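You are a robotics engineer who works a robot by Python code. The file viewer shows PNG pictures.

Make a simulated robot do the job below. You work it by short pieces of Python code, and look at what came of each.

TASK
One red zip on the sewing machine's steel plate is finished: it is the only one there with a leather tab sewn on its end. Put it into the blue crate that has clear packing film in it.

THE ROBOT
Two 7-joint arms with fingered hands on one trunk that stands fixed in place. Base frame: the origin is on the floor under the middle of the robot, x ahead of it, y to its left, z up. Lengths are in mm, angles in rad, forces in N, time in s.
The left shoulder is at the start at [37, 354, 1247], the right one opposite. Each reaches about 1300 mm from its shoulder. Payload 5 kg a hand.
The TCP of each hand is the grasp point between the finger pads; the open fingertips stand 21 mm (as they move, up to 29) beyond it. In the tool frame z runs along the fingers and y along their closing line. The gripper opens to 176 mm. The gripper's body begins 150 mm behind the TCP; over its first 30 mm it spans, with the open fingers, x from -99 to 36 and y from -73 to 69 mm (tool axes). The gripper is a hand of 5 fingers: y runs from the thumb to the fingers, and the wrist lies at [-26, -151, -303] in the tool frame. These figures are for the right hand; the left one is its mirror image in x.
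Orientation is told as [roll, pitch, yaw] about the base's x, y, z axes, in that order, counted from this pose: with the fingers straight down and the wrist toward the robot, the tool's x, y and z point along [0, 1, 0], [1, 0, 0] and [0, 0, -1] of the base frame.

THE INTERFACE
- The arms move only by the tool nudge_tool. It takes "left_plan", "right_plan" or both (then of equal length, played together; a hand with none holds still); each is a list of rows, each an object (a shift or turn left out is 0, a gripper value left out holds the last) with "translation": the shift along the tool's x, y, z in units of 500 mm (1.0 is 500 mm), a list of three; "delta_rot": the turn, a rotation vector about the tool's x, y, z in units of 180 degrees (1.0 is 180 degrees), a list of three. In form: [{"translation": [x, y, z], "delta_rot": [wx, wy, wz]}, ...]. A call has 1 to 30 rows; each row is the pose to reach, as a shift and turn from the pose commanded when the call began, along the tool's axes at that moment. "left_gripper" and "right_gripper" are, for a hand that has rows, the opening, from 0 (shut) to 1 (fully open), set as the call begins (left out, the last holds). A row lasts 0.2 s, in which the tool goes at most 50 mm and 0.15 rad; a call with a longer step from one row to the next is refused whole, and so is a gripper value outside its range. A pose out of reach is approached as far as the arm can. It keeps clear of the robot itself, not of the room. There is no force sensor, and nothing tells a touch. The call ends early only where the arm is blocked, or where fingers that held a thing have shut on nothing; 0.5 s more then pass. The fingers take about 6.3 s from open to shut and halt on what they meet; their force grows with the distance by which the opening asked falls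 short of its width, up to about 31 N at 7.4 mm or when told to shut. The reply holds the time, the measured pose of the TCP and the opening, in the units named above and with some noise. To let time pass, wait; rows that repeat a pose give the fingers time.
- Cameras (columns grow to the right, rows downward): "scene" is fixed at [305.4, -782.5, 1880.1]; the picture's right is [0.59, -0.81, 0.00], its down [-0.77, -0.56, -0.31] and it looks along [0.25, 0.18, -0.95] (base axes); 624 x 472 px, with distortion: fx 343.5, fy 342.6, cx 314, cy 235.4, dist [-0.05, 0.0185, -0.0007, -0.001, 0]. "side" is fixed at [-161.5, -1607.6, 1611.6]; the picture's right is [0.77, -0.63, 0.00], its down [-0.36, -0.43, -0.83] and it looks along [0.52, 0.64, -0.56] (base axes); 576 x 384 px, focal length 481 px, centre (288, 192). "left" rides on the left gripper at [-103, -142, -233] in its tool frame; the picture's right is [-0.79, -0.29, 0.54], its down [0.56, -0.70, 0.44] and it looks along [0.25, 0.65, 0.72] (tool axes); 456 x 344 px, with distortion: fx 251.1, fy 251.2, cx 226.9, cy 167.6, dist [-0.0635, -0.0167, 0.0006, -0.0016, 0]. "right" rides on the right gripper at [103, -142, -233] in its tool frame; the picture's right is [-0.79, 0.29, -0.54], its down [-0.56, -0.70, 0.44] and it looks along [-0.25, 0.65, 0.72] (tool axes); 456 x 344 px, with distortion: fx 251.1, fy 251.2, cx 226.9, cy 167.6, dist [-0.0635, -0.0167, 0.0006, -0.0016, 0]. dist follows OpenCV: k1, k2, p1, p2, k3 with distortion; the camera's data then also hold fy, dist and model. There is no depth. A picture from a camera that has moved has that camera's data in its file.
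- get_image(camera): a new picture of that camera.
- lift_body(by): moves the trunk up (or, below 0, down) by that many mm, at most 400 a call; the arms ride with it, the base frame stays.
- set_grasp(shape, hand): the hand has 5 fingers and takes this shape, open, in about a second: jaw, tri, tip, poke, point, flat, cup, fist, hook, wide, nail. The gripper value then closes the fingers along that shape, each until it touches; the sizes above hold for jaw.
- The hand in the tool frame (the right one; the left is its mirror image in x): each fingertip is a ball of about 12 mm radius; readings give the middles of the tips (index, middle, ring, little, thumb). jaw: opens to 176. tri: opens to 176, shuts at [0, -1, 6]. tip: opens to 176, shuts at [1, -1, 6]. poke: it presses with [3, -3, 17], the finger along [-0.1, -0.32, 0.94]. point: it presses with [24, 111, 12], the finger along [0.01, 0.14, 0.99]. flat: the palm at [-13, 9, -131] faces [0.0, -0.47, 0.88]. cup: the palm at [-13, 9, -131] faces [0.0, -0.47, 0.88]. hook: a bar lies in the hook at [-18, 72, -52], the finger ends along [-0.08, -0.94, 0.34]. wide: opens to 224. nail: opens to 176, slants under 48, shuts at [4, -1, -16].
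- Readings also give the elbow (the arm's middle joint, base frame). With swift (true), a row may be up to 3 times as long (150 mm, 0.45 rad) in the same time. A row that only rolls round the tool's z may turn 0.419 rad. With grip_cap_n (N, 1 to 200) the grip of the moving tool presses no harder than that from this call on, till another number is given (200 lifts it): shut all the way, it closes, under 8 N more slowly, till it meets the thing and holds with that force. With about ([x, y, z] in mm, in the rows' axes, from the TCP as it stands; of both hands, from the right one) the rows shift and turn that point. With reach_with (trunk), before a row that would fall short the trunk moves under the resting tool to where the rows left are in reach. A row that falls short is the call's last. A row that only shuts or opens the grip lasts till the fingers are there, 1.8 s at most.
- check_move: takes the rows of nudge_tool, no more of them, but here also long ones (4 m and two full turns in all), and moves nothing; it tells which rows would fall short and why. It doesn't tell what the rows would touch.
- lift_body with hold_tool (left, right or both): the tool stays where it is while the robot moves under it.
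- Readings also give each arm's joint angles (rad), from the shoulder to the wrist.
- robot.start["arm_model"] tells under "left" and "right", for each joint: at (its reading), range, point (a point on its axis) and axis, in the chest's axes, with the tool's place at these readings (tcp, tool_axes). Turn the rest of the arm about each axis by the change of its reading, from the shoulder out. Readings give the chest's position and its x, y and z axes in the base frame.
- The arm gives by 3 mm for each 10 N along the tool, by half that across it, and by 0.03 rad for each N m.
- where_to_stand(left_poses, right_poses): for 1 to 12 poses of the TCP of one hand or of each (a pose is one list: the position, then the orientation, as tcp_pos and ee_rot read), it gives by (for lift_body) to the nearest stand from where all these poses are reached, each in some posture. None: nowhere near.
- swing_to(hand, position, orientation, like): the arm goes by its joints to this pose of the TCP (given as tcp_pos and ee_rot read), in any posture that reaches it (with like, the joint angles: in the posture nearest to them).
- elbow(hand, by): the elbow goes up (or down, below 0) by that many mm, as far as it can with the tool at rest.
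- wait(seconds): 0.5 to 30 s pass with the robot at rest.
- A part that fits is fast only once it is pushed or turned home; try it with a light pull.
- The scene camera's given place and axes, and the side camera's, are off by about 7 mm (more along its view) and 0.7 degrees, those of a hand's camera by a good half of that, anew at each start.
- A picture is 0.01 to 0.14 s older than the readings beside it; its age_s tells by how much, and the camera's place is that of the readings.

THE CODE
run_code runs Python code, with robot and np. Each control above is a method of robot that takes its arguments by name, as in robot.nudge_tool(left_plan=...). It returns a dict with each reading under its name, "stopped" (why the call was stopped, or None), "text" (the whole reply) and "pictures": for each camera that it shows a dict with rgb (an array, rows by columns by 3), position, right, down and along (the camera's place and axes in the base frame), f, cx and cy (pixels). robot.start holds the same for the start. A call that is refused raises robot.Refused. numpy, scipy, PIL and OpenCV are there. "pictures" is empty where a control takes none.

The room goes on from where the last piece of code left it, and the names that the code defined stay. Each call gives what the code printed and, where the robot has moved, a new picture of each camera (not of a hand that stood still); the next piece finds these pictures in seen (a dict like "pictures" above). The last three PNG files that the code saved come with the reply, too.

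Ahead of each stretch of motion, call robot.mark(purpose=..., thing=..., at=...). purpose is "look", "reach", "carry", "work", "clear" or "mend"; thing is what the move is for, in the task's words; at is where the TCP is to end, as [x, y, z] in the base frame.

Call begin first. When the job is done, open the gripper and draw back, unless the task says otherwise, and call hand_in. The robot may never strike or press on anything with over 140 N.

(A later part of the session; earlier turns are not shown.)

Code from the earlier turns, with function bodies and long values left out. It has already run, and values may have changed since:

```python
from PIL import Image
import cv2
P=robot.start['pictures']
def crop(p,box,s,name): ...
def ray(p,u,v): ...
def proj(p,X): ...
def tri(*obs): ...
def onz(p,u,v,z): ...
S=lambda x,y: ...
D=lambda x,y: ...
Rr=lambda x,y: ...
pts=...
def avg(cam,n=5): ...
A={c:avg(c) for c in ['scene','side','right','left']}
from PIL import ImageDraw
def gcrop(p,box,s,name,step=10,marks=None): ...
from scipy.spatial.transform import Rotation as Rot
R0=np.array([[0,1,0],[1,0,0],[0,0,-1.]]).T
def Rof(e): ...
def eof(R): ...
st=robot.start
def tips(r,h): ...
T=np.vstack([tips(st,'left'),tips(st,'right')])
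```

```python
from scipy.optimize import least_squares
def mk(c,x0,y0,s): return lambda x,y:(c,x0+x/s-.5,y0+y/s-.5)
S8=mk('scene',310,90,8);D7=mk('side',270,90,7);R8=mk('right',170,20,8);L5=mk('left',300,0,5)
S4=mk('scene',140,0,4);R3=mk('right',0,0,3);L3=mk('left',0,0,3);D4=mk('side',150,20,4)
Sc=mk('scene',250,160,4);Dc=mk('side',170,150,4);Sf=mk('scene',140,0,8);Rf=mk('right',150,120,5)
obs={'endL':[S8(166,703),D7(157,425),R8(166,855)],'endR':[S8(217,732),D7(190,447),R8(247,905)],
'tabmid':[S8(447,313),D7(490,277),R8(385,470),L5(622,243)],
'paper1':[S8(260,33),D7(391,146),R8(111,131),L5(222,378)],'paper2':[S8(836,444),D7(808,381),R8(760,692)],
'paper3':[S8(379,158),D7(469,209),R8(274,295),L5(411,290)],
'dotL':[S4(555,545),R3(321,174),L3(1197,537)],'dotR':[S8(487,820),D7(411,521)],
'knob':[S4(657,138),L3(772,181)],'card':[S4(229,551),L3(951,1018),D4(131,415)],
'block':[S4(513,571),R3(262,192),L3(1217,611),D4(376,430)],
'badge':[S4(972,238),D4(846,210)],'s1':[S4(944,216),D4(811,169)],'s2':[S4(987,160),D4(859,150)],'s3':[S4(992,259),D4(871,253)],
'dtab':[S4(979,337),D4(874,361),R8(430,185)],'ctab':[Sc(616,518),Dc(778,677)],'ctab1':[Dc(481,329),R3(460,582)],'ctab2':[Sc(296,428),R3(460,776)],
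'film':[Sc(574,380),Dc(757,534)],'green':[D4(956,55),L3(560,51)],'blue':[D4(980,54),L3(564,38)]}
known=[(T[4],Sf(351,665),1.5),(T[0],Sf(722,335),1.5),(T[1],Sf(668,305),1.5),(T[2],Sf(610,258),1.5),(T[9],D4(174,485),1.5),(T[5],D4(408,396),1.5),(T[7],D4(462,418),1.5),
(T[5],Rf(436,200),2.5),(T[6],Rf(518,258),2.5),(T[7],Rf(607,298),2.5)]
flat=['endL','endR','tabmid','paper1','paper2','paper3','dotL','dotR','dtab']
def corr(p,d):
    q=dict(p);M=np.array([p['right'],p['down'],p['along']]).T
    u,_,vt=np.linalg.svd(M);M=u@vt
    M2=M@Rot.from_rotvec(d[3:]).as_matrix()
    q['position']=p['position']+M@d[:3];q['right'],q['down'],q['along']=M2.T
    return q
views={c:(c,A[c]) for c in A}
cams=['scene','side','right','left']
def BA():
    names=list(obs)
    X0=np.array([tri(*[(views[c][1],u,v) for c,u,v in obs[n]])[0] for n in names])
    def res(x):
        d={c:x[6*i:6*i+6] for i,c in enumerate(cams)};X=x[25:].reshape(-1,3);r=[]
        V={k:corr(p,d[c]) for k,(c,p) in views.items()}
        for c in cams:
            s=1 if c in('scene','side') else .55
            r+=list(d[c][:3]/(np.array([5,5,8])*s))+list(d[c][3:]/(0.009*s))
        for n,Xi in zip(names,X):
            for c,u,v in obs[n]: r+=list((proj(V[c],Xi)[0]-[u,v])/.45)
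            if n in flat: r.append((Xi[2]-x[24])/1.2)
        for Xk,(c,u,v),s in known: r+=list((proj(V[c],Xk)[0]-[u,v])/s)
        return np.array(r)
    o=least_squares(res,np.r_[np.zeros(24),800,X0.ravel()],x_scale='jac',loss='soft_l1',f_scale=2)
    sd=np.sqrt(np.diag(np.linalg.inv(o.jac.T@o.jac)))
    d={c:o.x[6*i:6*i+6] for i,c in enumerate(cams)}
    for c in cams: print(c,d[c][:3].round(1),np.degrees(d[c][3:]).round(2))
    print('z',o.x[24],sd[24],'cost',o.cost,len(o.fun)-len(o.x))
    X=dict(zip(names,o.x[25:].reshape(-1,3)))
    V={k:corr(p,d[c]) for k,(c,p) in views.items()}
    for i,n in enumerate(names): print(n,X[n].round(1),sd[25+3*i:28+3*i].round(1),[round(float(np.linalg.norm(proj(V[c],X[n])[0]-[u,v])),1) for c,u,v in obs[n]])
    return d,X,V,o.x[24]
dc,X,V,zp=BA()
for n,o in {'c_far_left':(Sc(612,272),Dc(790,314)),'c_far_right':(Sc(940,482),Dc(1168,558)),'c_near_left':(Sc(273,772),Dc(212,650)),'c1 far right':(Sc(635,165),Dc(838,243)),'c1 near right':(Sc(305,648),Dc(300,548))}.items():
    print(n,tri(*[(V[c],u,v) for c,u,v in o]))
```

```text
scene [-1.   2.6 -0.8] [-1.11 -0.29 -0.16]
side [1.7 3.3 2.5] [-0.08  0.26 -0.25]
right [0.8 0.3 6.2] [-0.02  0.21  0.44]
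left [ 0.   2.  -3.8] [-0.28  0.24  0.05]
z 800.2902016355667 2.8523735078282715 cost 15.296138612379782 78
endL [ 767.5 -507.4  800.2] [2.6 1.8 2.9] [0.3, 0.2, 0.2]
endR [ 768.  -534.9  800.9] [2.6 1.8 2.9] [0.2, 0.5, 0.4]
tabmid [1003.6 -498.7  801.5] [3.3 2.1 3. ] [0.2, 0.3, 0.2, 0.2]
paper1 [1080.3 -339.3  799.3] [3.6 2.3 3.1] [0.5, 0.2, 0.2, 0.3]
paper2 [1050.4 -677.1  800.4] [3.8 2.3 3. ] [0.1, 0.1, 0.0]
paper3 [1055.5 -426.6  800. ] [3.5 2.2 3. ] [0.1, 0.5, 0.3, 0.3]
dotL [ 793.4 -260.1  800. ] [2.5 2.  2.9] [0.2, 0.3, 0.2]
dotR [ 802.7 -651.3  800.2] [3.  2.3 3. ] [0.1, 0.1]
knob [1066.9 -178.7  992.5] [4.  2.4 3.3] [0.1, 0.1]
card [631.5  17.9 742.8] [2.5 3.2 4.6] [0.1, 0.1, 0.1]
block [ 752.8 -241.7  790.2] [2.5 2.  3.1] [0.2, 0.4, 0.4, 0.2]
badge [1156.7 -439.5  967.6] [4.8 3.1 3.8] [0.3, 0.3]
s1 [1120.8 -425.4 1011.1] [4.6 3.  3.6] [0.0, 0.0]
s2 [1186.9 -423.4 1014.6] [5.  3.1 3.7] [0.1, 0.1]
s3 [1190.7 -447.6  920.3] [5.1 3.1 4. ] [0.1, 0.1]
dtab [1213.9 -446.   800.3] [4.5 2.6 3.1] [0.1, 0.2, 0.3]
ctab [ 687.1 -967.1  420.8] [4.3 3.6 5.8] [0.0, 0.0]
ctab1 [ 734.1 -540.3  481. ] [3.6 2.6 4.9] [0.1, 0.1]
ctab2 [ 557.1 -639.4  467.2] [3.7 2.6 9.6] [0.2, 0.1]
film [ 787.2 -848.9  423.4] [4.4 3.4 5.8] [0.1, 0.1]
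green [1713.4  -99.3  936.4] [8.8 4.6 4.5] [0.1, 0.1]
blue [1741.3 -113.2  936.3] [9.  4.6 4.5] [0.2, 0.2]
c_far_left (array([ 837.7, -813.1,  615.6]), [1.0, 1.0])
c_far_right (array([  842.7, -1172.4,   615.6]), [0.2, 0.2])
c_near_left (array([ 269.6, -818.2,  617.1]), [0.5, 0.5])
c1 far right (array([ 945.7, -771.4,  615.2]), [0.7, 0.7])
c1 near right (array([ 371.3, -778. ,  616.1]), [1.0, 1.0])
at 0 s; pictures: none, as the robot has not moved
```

```python
from scipy.spatial.transform import Slerp
cur={'p':np.array(st['right_tcp_pos'],float),'R':Rof(st['right_ee_rot'])}
def rows(poses):
    return [{'translation':(cur['R'].T@(np.array(p)-cur['p'])/500).tolist(),'delta_rot':(Rot.from_matrix(cur['R'].T@R).as_rotvec()/np.pi).tolist()} for p,R in poses]
def line(p0,R0_,p1,R1,n,ease=True):
    s=np.arange(1,n+1)/n
    if ease: s=s*s*(3-2*s)
    sl=Slerp([0,1],Rot.from_matrix([R0_,R1]))
    return [(np.array(p0)+(np.array(p1)-np.array(p0))*a,sl(min(a,1)).as_matrix()) for a in s]
for pit in (55,65,75):
    Rg=Rof([0,-np.radians(pit),np.radians(5)])
    ps=line(cur['p'],cur['R'],[700,-527,820],Rg,22)+line([700,-527,820],Rg,[795,-519,800],Rg,5)
    print(pit,robot.check_move(right_plan=rows(ps))['text'])
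print(robot.where_to_stand(right_poses=[[795,-519,800,0,-1.13,.09],[600,-990,900,0,-.5,0],[500,-1000,460,0,-.2,0]])['text'])
```

```text
55 right hand would fall short: row 6, 7 (row 6: joint 4 at its end (1 is at the shoulder); short by 7.0 mm and 0.035 rad; another posture of the arm reaches the last pose; with reach_with the robot looks for a place from which the rows are in reach)
right fingertips at the last pose, as now bent (base frame): [[855.0, -500.0, 880.0], [859.0, -530.0, 879.0], [856.0, -560.0, 884.0], [831.0, -589.0, 900.0], [740.0, -522.0, 716.0]]
65 right hand would fall short: row 5, 6, 7, 8, 9 (row 5: joint 4 at its end (1 is at the shoulder); short by 13.0 mm and 0.052 rad; another posture of the arm reaches the last pose; with reach_with the robot looks for a place from which the rows are in reach)
right fingertips at the last pose, as now bent (base frame): [[841.0, -502.0, 890.0], [844.0, -532.0, 889.0], [841.0, -561.0, 893.0], [813.0, -591.0, 904.0], [756.0, -520.0, 708.0]]
75 right hand would fall short: row 4, 5, 6, 7, 8, 9, 10, 11 (row 4: joint 4 at its end (1 is at the shoulder); short by 6.0 mm and 0.035 rad; another posture of the arm reaches the last pose; with reach_with the robot looks for a place from which the rows are in reach)
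right fingertips at the last pose, as now bent (base frame): [[825.0, -503.0, 897.0], [828.0, -533.0, 896.0], [824.0, -562.0, 899.0], [795.0, -592.0, 904.0], [772.0, -519.0, 703.0]]
by: -200.0
at 0 s; pictures: scene, side
```

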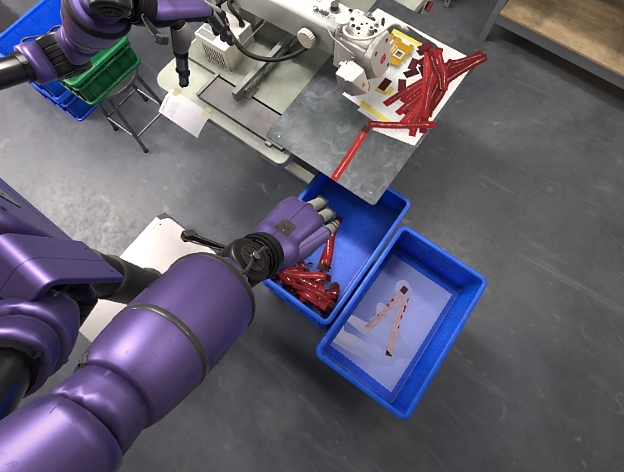

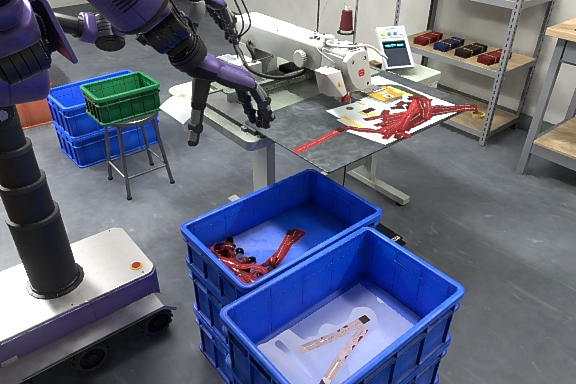

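```python
def sm(s): s=np.clip(s,0,1); return s*s*(3-2*s)
def appr(p1,R1,n=26,lag=0.12):
    sl=Slerp([0,1],Rot.from_matrix([cur['R'],R1]))
    return [(cur['p']+(np.array(p1)-cur['p'])*sm(s),sl(sm((s-lag)/(1-lag))).as_matrix()) for s in np.arange(1,n+1)/n]
for pit in (65,72):
    Rg=Rof([0,-np.radians(pit),np.radians(5)])
    for lag in (.12,.2,.3):
        ps=appr([700,-527,820],Rg,25,lag)+line([700,-527,820],Rg,[795,-519,800],Rg,5)
        print(pit,lag,robot.check_move(right_plan=rows(ps))['text'].split('\n')[0])
for pose in ([795,-519,800,0,-1.13,.09],[600,-990,900,0,-.5,0],[500,-1000,460,0,-.2,0],[480,-980,470,0,-.2,-.6],[480,-980,470,0,-.3,-1.0],[480,-980,500,0,-.3,-.6],[480,-980,520,0,-.4,-.6],[450,-950,460,0,-.1,-.7],[550,-1000,470,0,-.1,-.8]):
    print(pose,robot.where_to_stand(right_poses=[pose])['text'])
```

```text
65 0.12 every row is in reach
65 0.2 every row is in reach
65 0.3 every row is in reach
72 0.12 every row is in reach
72 0.2 every row is in reach
72 0.3 every row is in reach
[795, -519, 800, 0, -1.13, 0.09] by: 0.0
[600, -990, 900, 0, -0.5, 0] by: 0.0
[500, -1000, 460, 0, -0.2, 0] by: -200.0
[480, -980, 470, 0, -0.2, -0.6] by: -100.0
[480, -980, 470, 0, -0.3, -1.0] by: 0.0
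[480, -980, 500, 0, -0.3, -0.6] by: 0.0
[480, -980, 520, 0, -0.4, -0.6] by: 0.0
[450, -950, 460, 0, -0.1, -0.7] by: 0.0
[550, -1000, 470, 0, -0.1, -0.8] by: -100.0
at 0 s; pictures: scene, side
```

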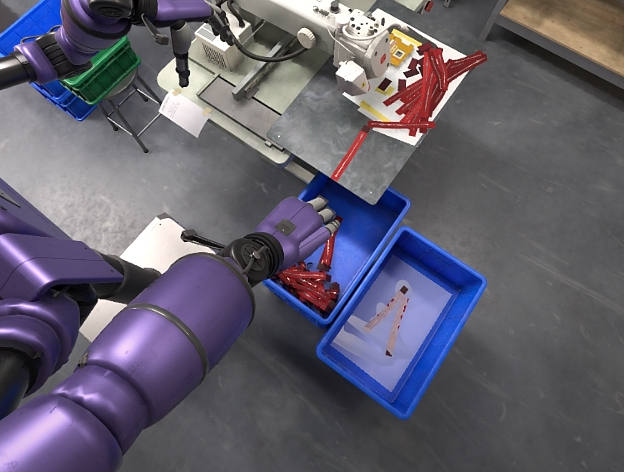

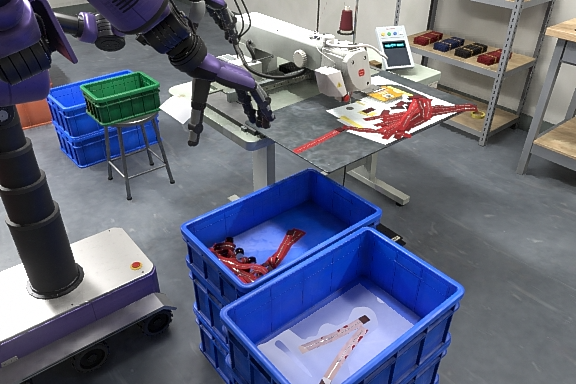

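```python
def go(poses,**kw):
    r=robot.nudge_tool(right_plan=rows(poses),**kw)
    if r['stopped'] is None: cur['p'],cur['R']=np.array(poses[-1][0],float),poses[-1][1]
    else: cur['p'],cur['R']=np.array(r['right_tcp_pos'],float),Rof(r['right_ee_rot'])
    show(r);return r
def show(r):
    print('stopped',r['stopped'],'t',r['t'])
    for k in ['right_tcp_pos','right_ee_rot','right_grip_width','right_fingertips','right_joint angles','right_elbow','left_tcp_pos','chest position']: print(k,r[k])
    print('tips',tips(r,'right').round(1).tolist())
    print([l for l in r['text'].split('\n') if not l.startswith(('left_','right_','chest','trunk','t:'))])
Rg=Rof([0,-np.radians(68),np.radians(5)])
robot.mark(purpose='reach',thing='finished red zip with the leather tab',at=[715,-526,806])
r=robot.set_grasp(shape='tip',hand='right');show(r)
ps=appr([715,-526,806],Rg,22,.12)
c=robot.check_move(right_plan=rows(ps))['text'];print(c)
if c.startswith('every row'):
    r=go(ps,right_gripper=40/176)
```

```text
stopped None t 0.9
right_tcp_pos [464.0, -580.0, 1007.0]
right_ee_rot [0.001, 0.0, -0.005]
right_grip_width 168.8
right_fingertips [[0.9, 100.0, 5.0], [-16.1, -5.5, -73.6], [-44.0, -11.2, -93.2], [-64.8, -16.2, -97.9], [0.4, -101.0, 3.7]]
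right_joint angles [0.312, 2.532, -0.653, 2.517, 1.134, -0.192, 1.169]
right_elbow [-29.2, -661.8, 1636.8]
left_tcp_pos [763.4, -32.2, 1046.7]
chest position [33.3, -0.7, 1247.3]
tips [[564.0, -579.6, 1002.0], [458.4, -596.1, 1080.6], [452.6, -624.0, 1100.2], [447.5, -644.8, 1104.8], [363.0, -579.1, 1003.3]]
[]
every row is in reach
right fingertips at the last pose, as now bent (base frame): [[756.0, -519.0, 898.0], [643.0, -546.0, 829.0], [627.0, -576.0, 831.0], [619.0, -597.0, 831.0], [680.0, -527.0, 711.0]]
stopped None t 6.7
right_tcp_pos [712.9, -524.6, 807.9]
right_ee_rot [0.002, -1.189, 0.091]
right_grip_width 46.9
right_fingertips [[10.0, 32.1, 6.7], [-23.1, -5.8, -82.4], [-43.5, -11.8, -96.8], [-63.3, -13.7, -107.9], [0.7, -33.9, 4.7]]
right_joint angles [0.644, 1.288, -1.513, 1.918, -1.443, -1.225, 2.527]
right_elbow [134.6, -824.1, 1099.7]
left_tcp_pos [763.7, -32.1, 1046.4]
chest position [33.8, -0.6, 1247.3]
tips [[730.1, -513.0, 835.2], [636.8, -554.9, 833.2], [623.1, -576.7, 833.0], [614.0, -597.4, 835.3], [704.6, -524.6, 774.7]]
["right joints allow a turn about the tool's z of: [3.665, -1.571]"]
at 7 s; pictures: scene, right, side
```

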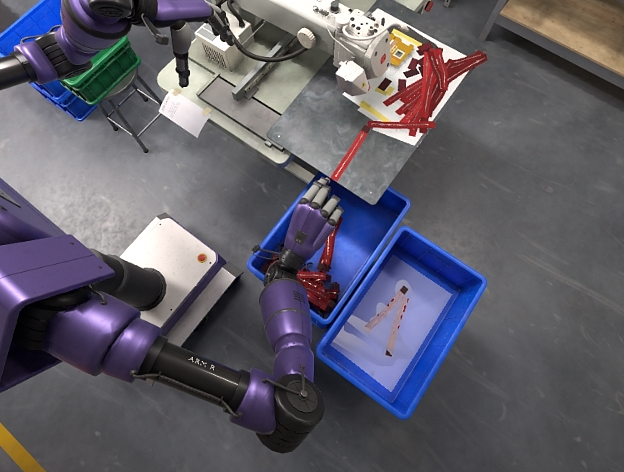

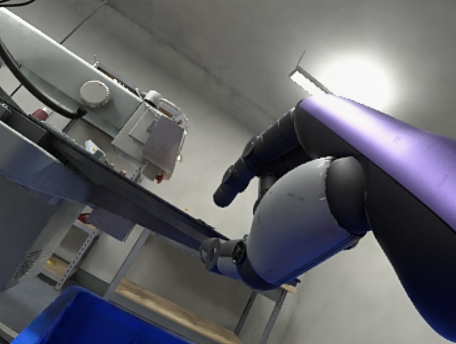

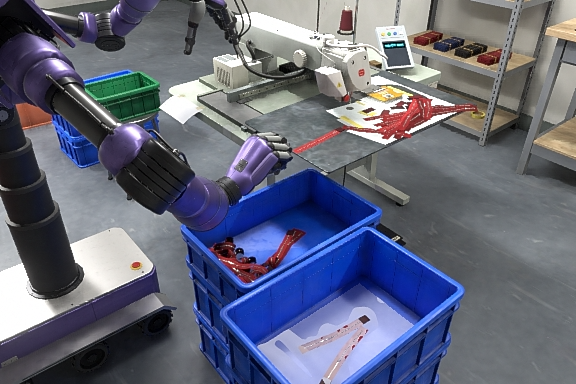

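```python
B={c:avg(c) for c in ['scene','side','right']}
VB={c:corr(B[c],dc[c]) for c in B}
rr=robot.get_image(camera='right');print(rr.keys());print(rr['text'])
Tn=tips(r,'right')[[0,4]]
M=np.vstack([Tn,X['endL'],X['endR']])
gcrop(B['right'],(140,160,280,290),8,'a.png',marks=proj(VB['right'],np.vstack([M,[765,-400,800],[770,-600,800]])))
gcrop(B['scene'],(295,145,375,225),12,'b.png',marks=proj(VB['scene'],M))
gcrop(B['side'],(245,115,335,195),12,'c.png',marks=proj(VB['side'],M))
print(VB['right']['position'])
```

```text
dict_keys(['stopped', 'text', 'taken', 'pictures'])
taken
[ 441.21975665 -447.49144467  763.63164566]
at 10 s; pictures: a.png, b.png, c.png
```

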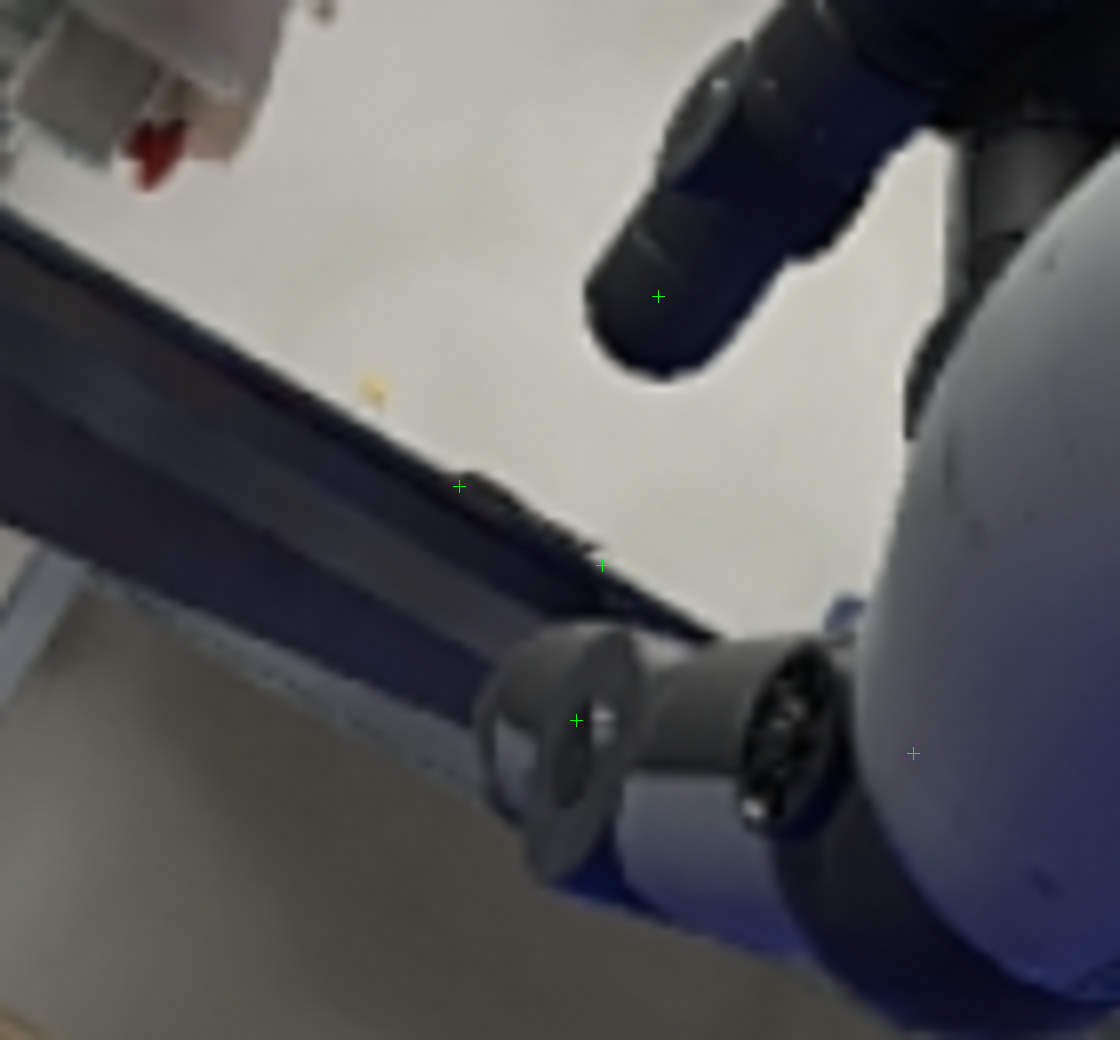

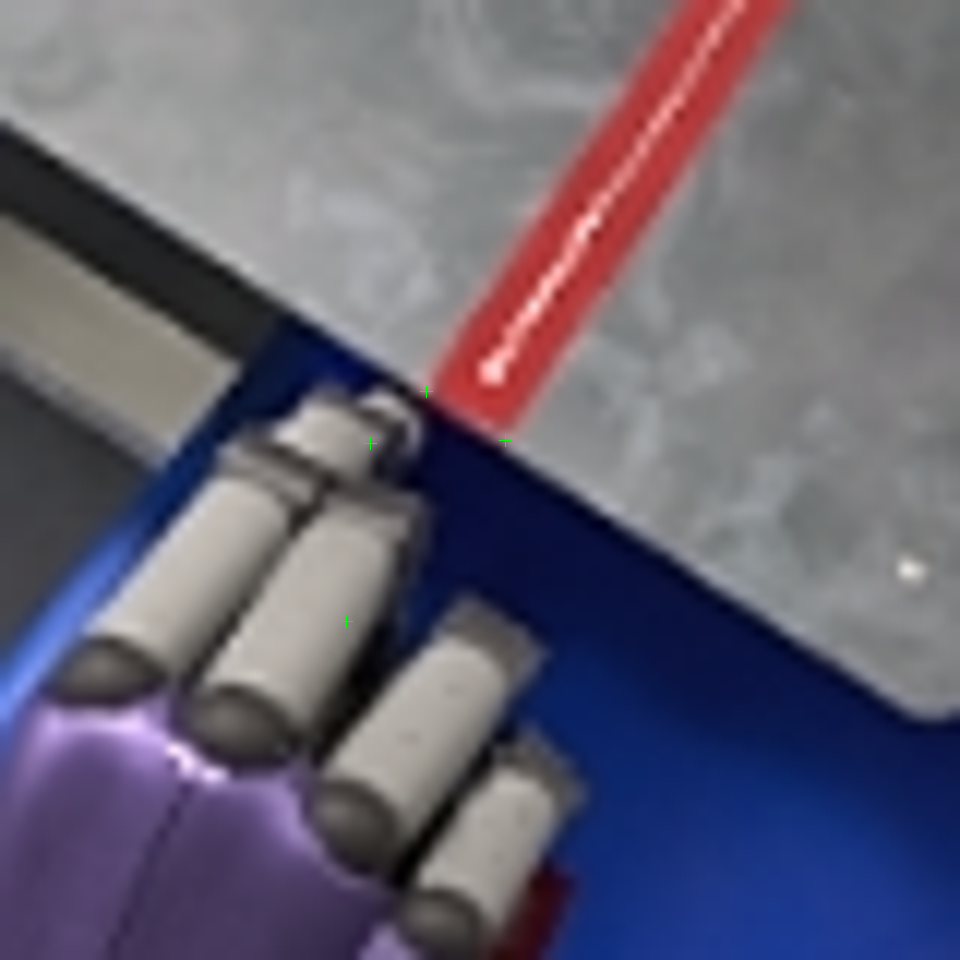

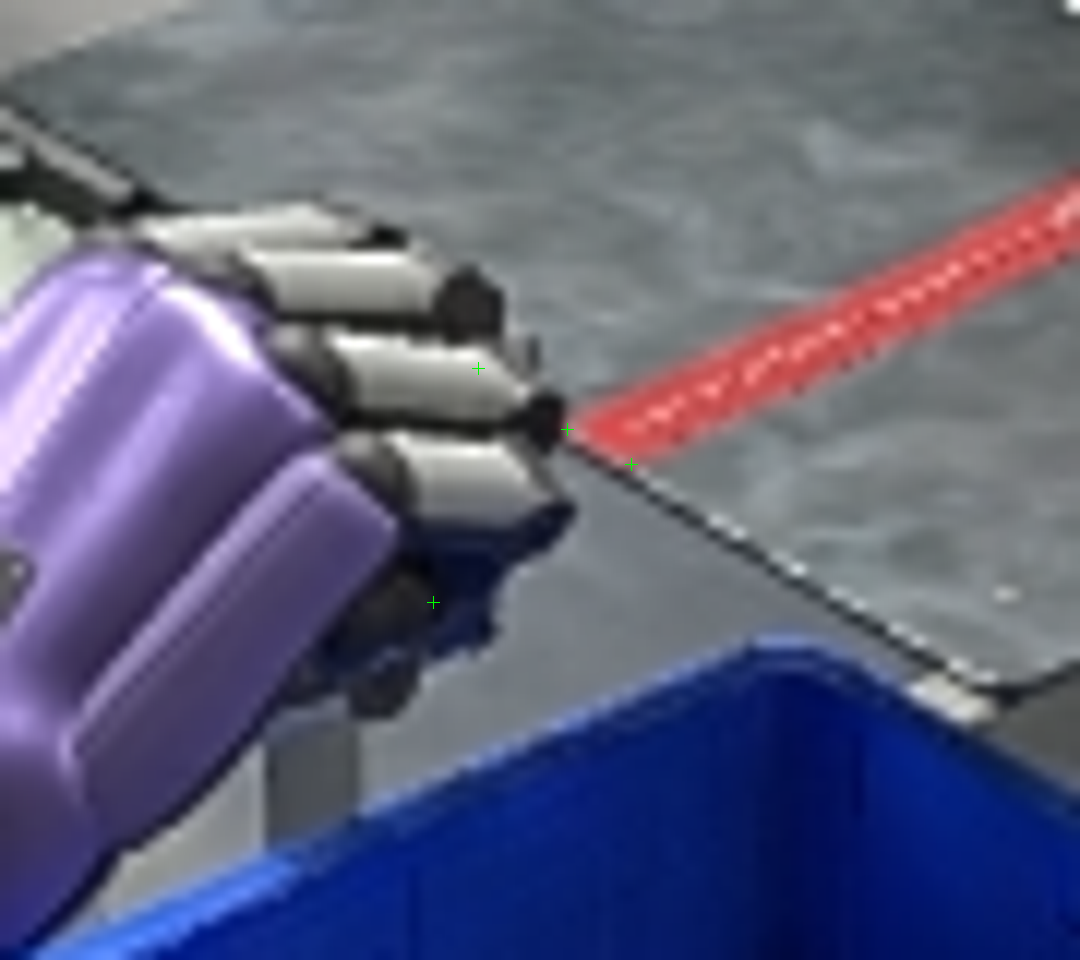

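```python
def bright(p,g=0.5):
    q=dict(p);q['rgb']=(255*(p['rgb']/255.)**g).astype(np.uint8);return q
gcrop(bright(B['right']),(60,130,260,290),6,'a.png')
def tcp_from_cam(p):
    M0=np.array([A['right'][k] for k in('right','down','along')]).T
    Rs=Rof(st['right_ee_rot']);Mt=Rs.T@M0;ct=Rs.T@(A['right']['position']-st['right_tcp_pos'])
    R=np.array([p[k] for k in('right','down','along')]).T@Mt.T
    return p['position']-R@ct,eof(R)
print(tcp_from_cam(B['right']),tcp_from_cam(seen['right']))
```

```text
(array([ 713.18877457, -526.03387193,  806.33262009]), array([ 0.01130301, -1.1901892 ,  0.08117978])) (array([ 713.29841098, -526.02886106,  806.26384468]), array([ 0.01109346, -1.19005773,  0.0812746 ]))
at 10 s; pictures: a.png
```

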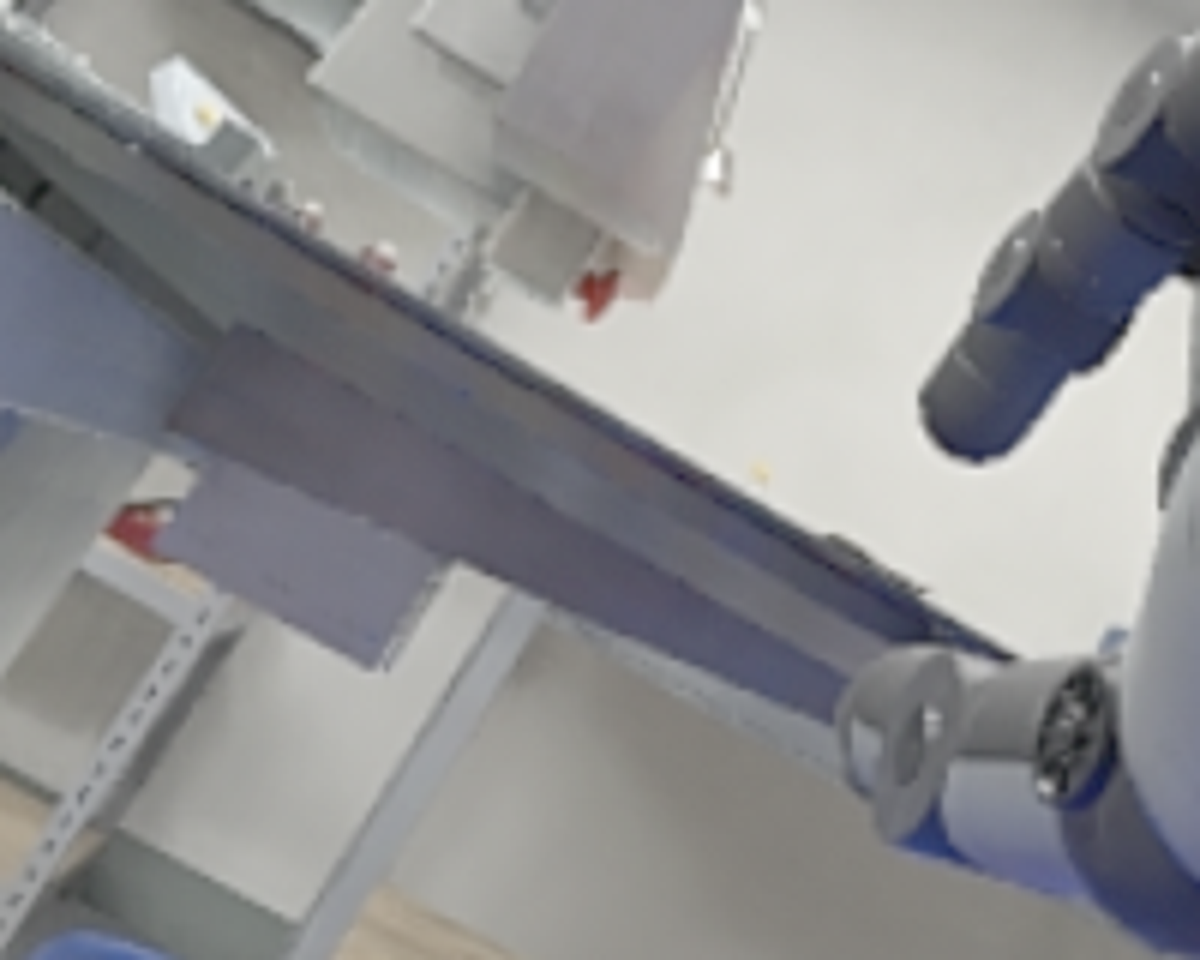

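```python
pg=np.array([793,-527.5,801.5])
robot.mark(purpose='reach',thing='finished red zip with the leather tab',at=pg.tolist())
r=go(line(cur['p'],cur['R'],pg,Rg,7),right_gripper=26/176)
if r['stopped'] is None:
    r=go([(pg,Rg)],right_gripper=0,grip_cap_n=5)
def look(box=(150,160,290,290)):
    global B,VB
    B={c:avg(c,3) for c in ['scene','side','right']}
    VB={c:corr(B[c],dc[c]) for c in B}
    M=np.vstack([tips(r,'right')[[0,4]],X['endL'],X['endR'],X['tabmid']])
    gcrop(bright(B['right'],.6),box,8,'a.png',marks=proj(VB['right'],M[:4]))
    gcrop(B['scene'],(295,110,405,220),9,'b.png',marks=proj(VB['scene'],M))
    gcrop(B['side'],(250,105,370,195),9,'c.png',marks=proj(VB['side'],M))
look()
```

```text
stopped None t 12.3
right_tcp_pos [785.3, -524.0, 799.2]
right_ee_rot [0.015, -1.189, 0.082]
right_grip_width 32.8
right_fingertips [[9.5, 15.4, 2.5], [-18.5, -7.6, -98.7], [-43.5, -11.1, -110.3], [-64.3, -11.2, -119.7], [1.1, -20.8, 4.1]]
right_joint angles [0.717, 1.199, -1.491, 1.784, -1.417, -1.134, 2.569]
right_elbow [170.1, -807.3, 1075.8]
left_tcp_pos [763.7, -32.2, 1046.6]
chest position [33.6, -0.7, 1247.3]
tips [[792.4, -513.8, 812.6], [693.1, -551.6, 828.8], [683.5, -577.7, 829.7], [676.8, -599.2, 833.0], [781.3, -523.2, 778.4]]
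["right joints allow a turn about the tool's z of: [3.84, -1.92]"]
stopped None t 13.0
right_tcp_pos [789.9, -525.6, 798.0]
right_ee_rot [0.005, -1.188, 0.089]
right_grip_width 25.7
right_fingertips [[2.8, 19.0, 4.2], [-16.0, -3.9, -102.7], [-44.3, -8.1, -115.2], [-65.0, -9.6, -123.7], [0.7, -22.4, 4.8]]
right_joint angles [0.721, 1.197, -1.489, 1.78, -1.414, -1.131, 2.564]
right_elbow [171.7, -803.5, 1075.6]
left_tcp_pos [764.1, -32.4, 1046.3]
chest position [34.2, -1.0, 1246.7]
tips [[800.6, -521.8, 814.1], [695.1, -550.6, 832.7], [684.6, -580.0, 833.4], [678.2, -601.4, 835.2], [785.9, -525.2, 775.4]]
["right joints allow a turn about the tool's z of: [3.84, -1.92]"]
at 14 s; pictures: scene, right, side, a.png, b.png, c.png
```

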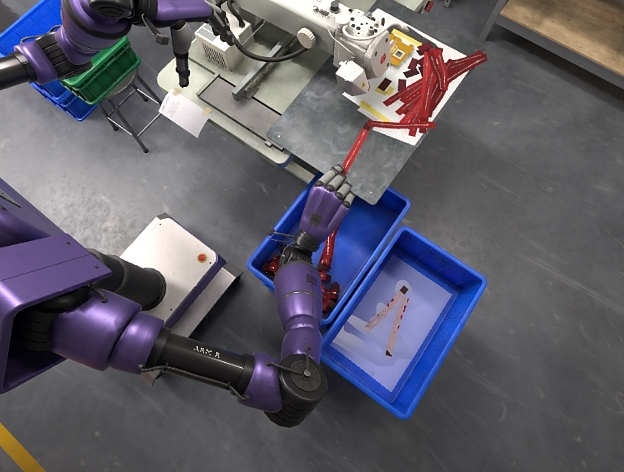

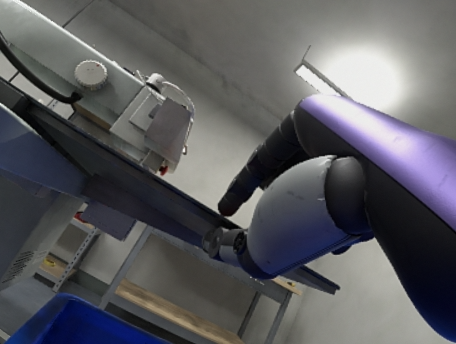

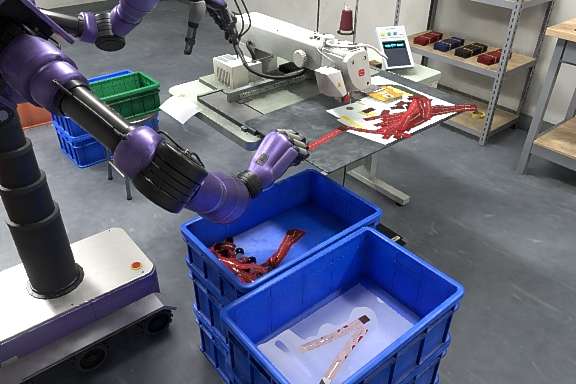

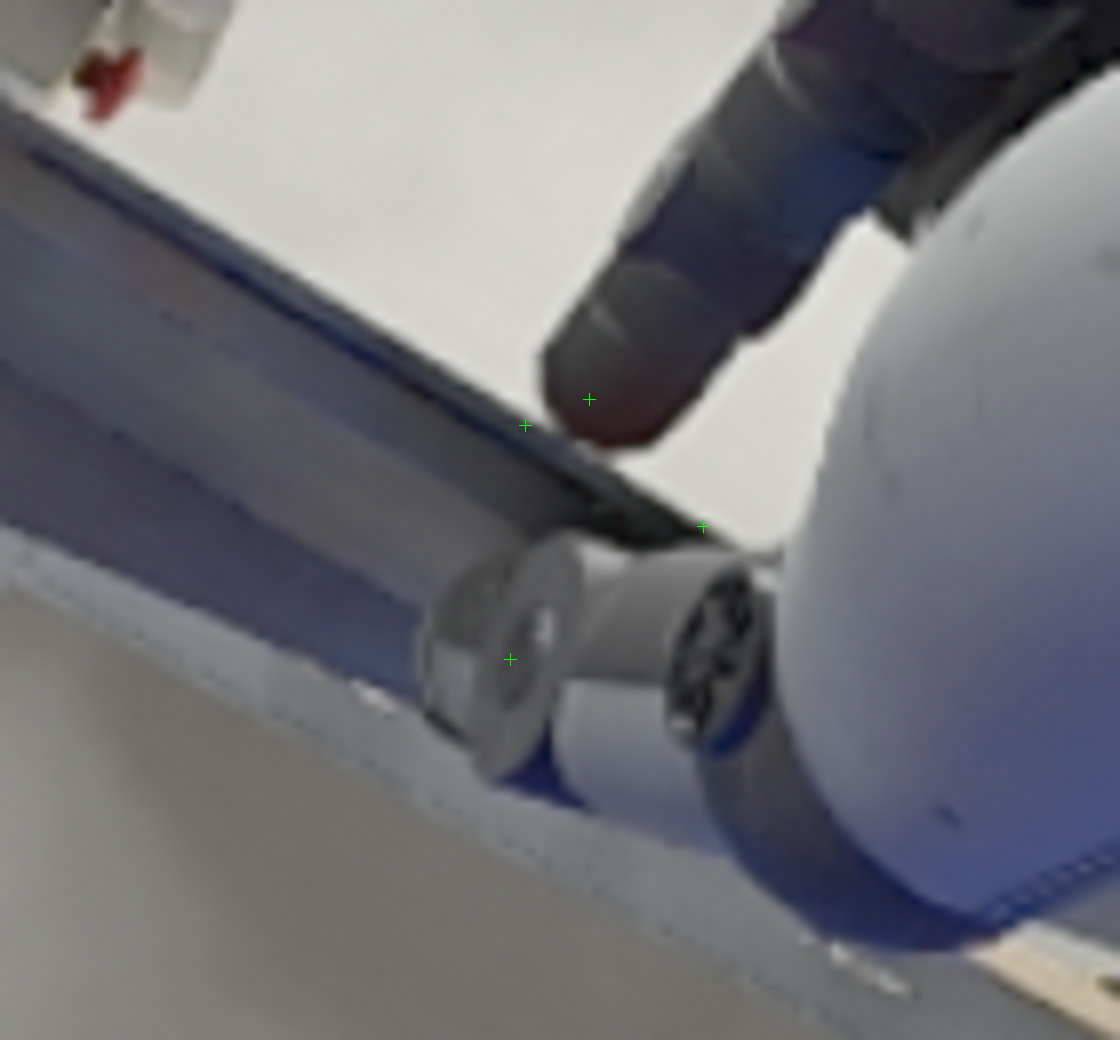

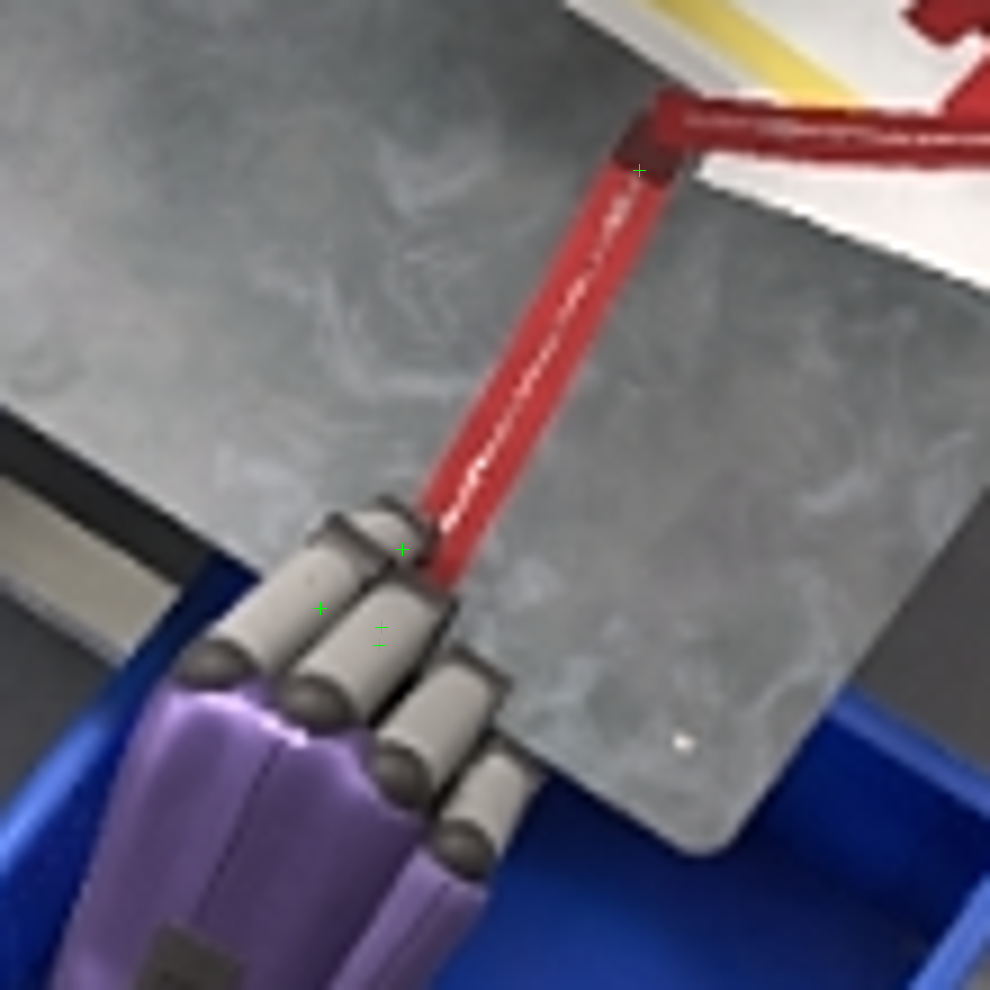

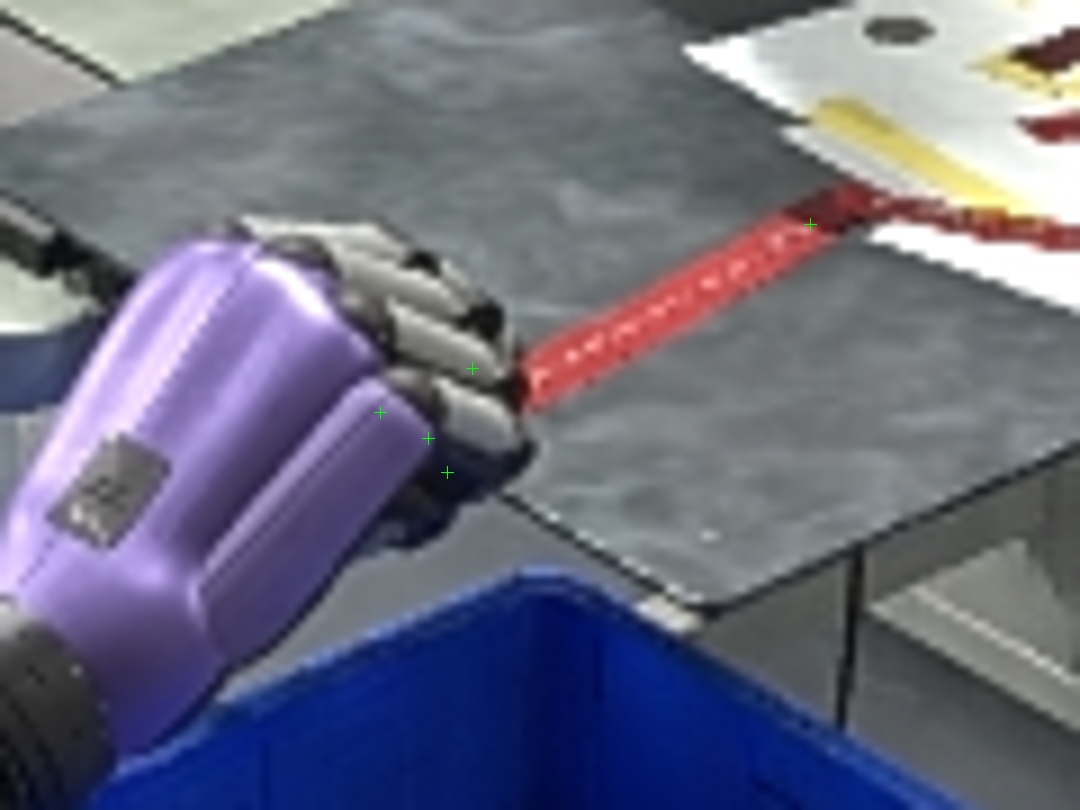

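```python
print(tcp_from_cam(B['right']))
r=robot.wait(seconds=0.5);show(r)
print('tab edge now',onz(VB['scene'],295+636/9-.5,110+175/9-.5,802),'before',onz(V['scene'],310+437/8-.5,90+335/8-.5,802))
Lp=avg('left',3);VL=corr(Lp,dc['left'])
gcrop(Lp,(380,10,456,90),10,'b.png',marks=proj(VL,X['tabmid']))
Bp=avg('right',8)
gcrop(bright(Bp,.5),(185,185,265,265),12,'a.png',marks=proj(corr(Bp,dc['right']),tips(r,'right')[[0,4]]))
```

```text
(array([ 791.055591  , -527.75270121,  799.22603941]), array([ 0.01102359, -1.18951216,  0.08157014]))
stopped None t 16.5
right_tcp_pos [791.2, -525.0, 800.6]
right_ee_rot [0.002, -1.189, 0.09]
right_grip_width 25.6
right_fingertips [[1.1, 23.2, 6.2], [-14.2, -5.0, -100.0], [-43.2, -9.0, -112.9], [-64.8, -9.6, -120.8], [0.0, -23.0, 5.6]]
right_joint angles [0.721, 1.197, -1.489, 1.78, -1.412, -1.129, 2.562]
right_elbow [171.6, -805.6, 1078.4]
left_tcp_pos [763.9, -32.3, 1046.3]
chest position [34.0, -0.9, 1246.7]
tips [[805.4, -522.6, 819.8], [698.2, -547.8, 833.2], [687.5, -578.0, 834.3], [682.0, -600.2, 836.7], [787.8, -525.3, 777.2]]
[]
tab edge now [1000.7 -498.8  802. ] before [ 989.9 -501.4  802. ]
at 18 s; pictures: scene, side, b.png, a.png
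```

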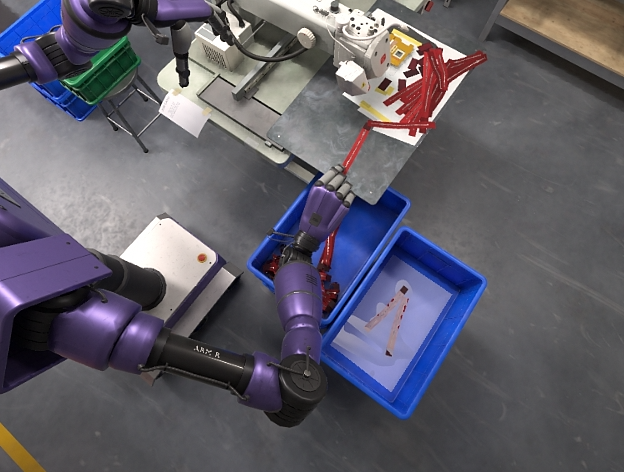

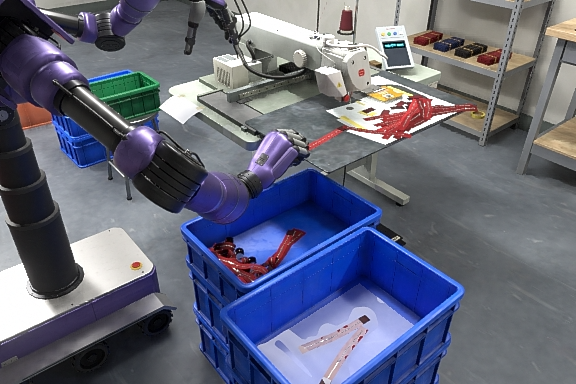

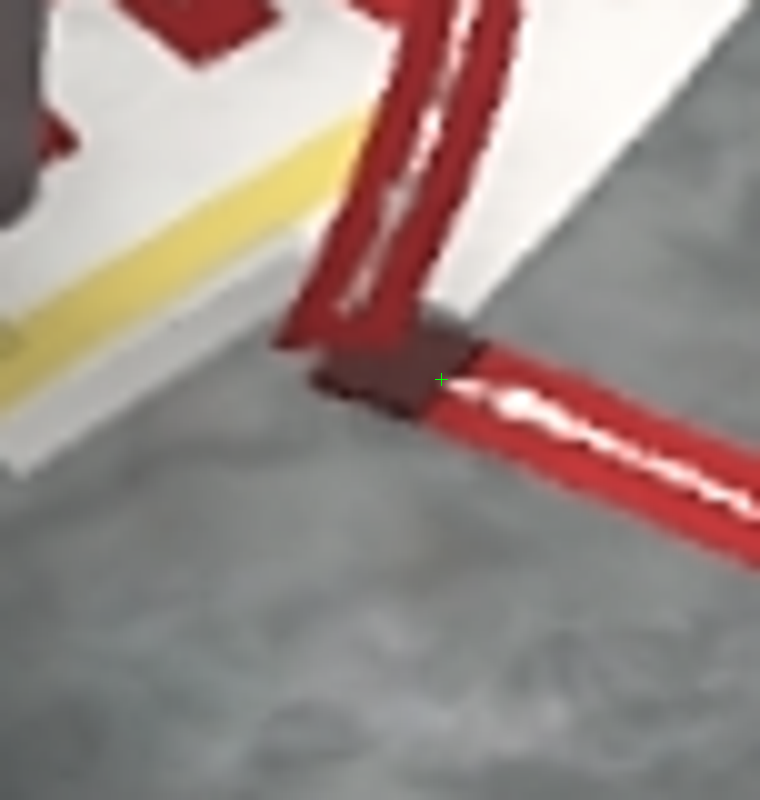

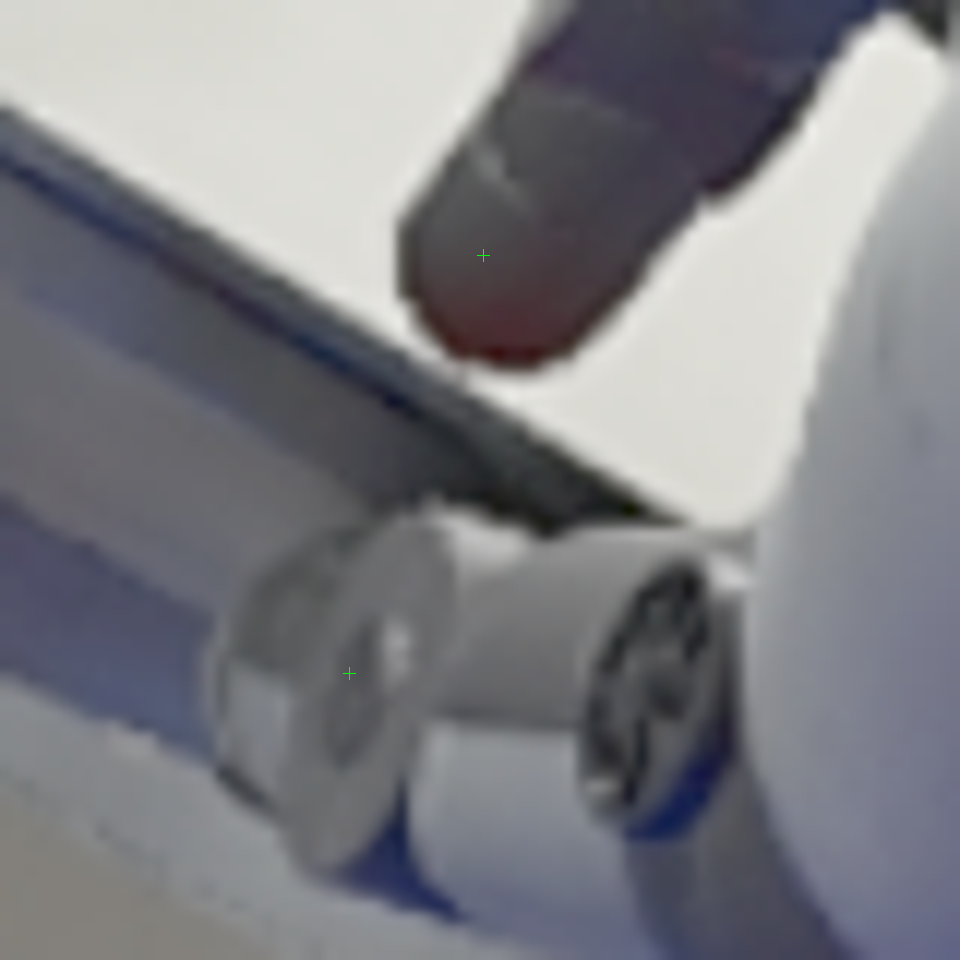

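```python
def zipline(p,pc,xs,y0=-515,z=802):
    out=[]
    im=p['rgb'].astype(np.float32);red=im[...,0]-im[...,1]
    for x in xs:
        ys=np.arange(y0-35,y0+35,.5)
        uv=proj(pc,np.c_[np.full_like(ys,x),ys,np.full_like(ys,z)]).astype(np.float32)
        v=cv2.remap(red,uv[:,0][None],uv[:,1][None],cv2.INTER_LINEAR)[0]
        i=np.where(v>max(30,v.max()*.5))[0]
        if len(i): out.append((x,(ys[i[0]]+ys[i[-1]])/2,ys[i[-1]]-ys[i[0]]))
    return np.array(out)
for nm,p,pc in(('before',A['scene'],V['scene']),('now',B['scene'],VB['scene']),('now side',B['side'],VB['side'])):
    o=zipline(p,pc,np.arange(850,980,10.));f=np.polyfit(o[:,0],o[:,1],1)
    print(nm,np.degrees(np.arctan(f[0])),np.polyval(f,805),o[:,2].mean())
```

```text
before 5.617069449659789 -519.5769230769232 28.115384615384617
now 8.799972760653437 -531.1586538461539 28.346153846153847
now side 8.992024801553873 -532.096153846154 30.807692307692307
at 18 s; pictures: none, as the robot has not moved
```

```python
pg=np.array([794,-535,796.])
robot.mark(purpose='reach',thing='finished red zip with the leather tab',at=pg.tolist())
r=go([(np.array([793.5,-531.5,800.3]),Rg),(np.array([794,-534.5,799]),Rg),(pg,Rg)])
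look()
print(tcp_from_cam(B['right']))
o=zipline(B['scene'],VB['scene'],np.arange(850,980,10.));f=np.polyfit(o[:,0],o[:,1],1);print(np.degrees(np.arctan(f[0])),np.polyval(f,805))
```

```text
stopped None t 18.8
right_tcp_pos [793.7, -533.3, 796.9]
right_ee_rot [0.007, -1.194, 0.088]
right_grip_width 25.4
right_fingertips [[1.1, 23.2, 6.2], [-14.2, -5.0, -100.0], [-43.2, -9.0, -112.9], [-64.8, -9.6, -120.8], [2.6, -20.2, 5.1]]
right_joint angles [0.719, 1.196, -1.487, 1.758, -1.426, -1.129, 2.587]
right_elbow [171.0, -803.7, 1076.1]
left_tcp_pos [763.8, -32.3, 1046.3]
chest position [33.9, -0.9, 1246.7]
tips [[807.8, -530.9, 816.2], [700.6, -556.5, 829.0], [690.0, -586.6, 830.0], [684.5, -608.8, 832.3], [790.8, -530.9, 776.2]]
["right joints allow a turn about the tool's z of: [3.84, -1.92]"]
(array([ 792.22885006, -535.43386532,  794.97706932]), array([ 0.00816678, -1.18891124,  0.08408966]))
8.838399258785824 -531.2115384615387
at 20 s; pictures: scene, right, side, a.png, b.png, c.png
```

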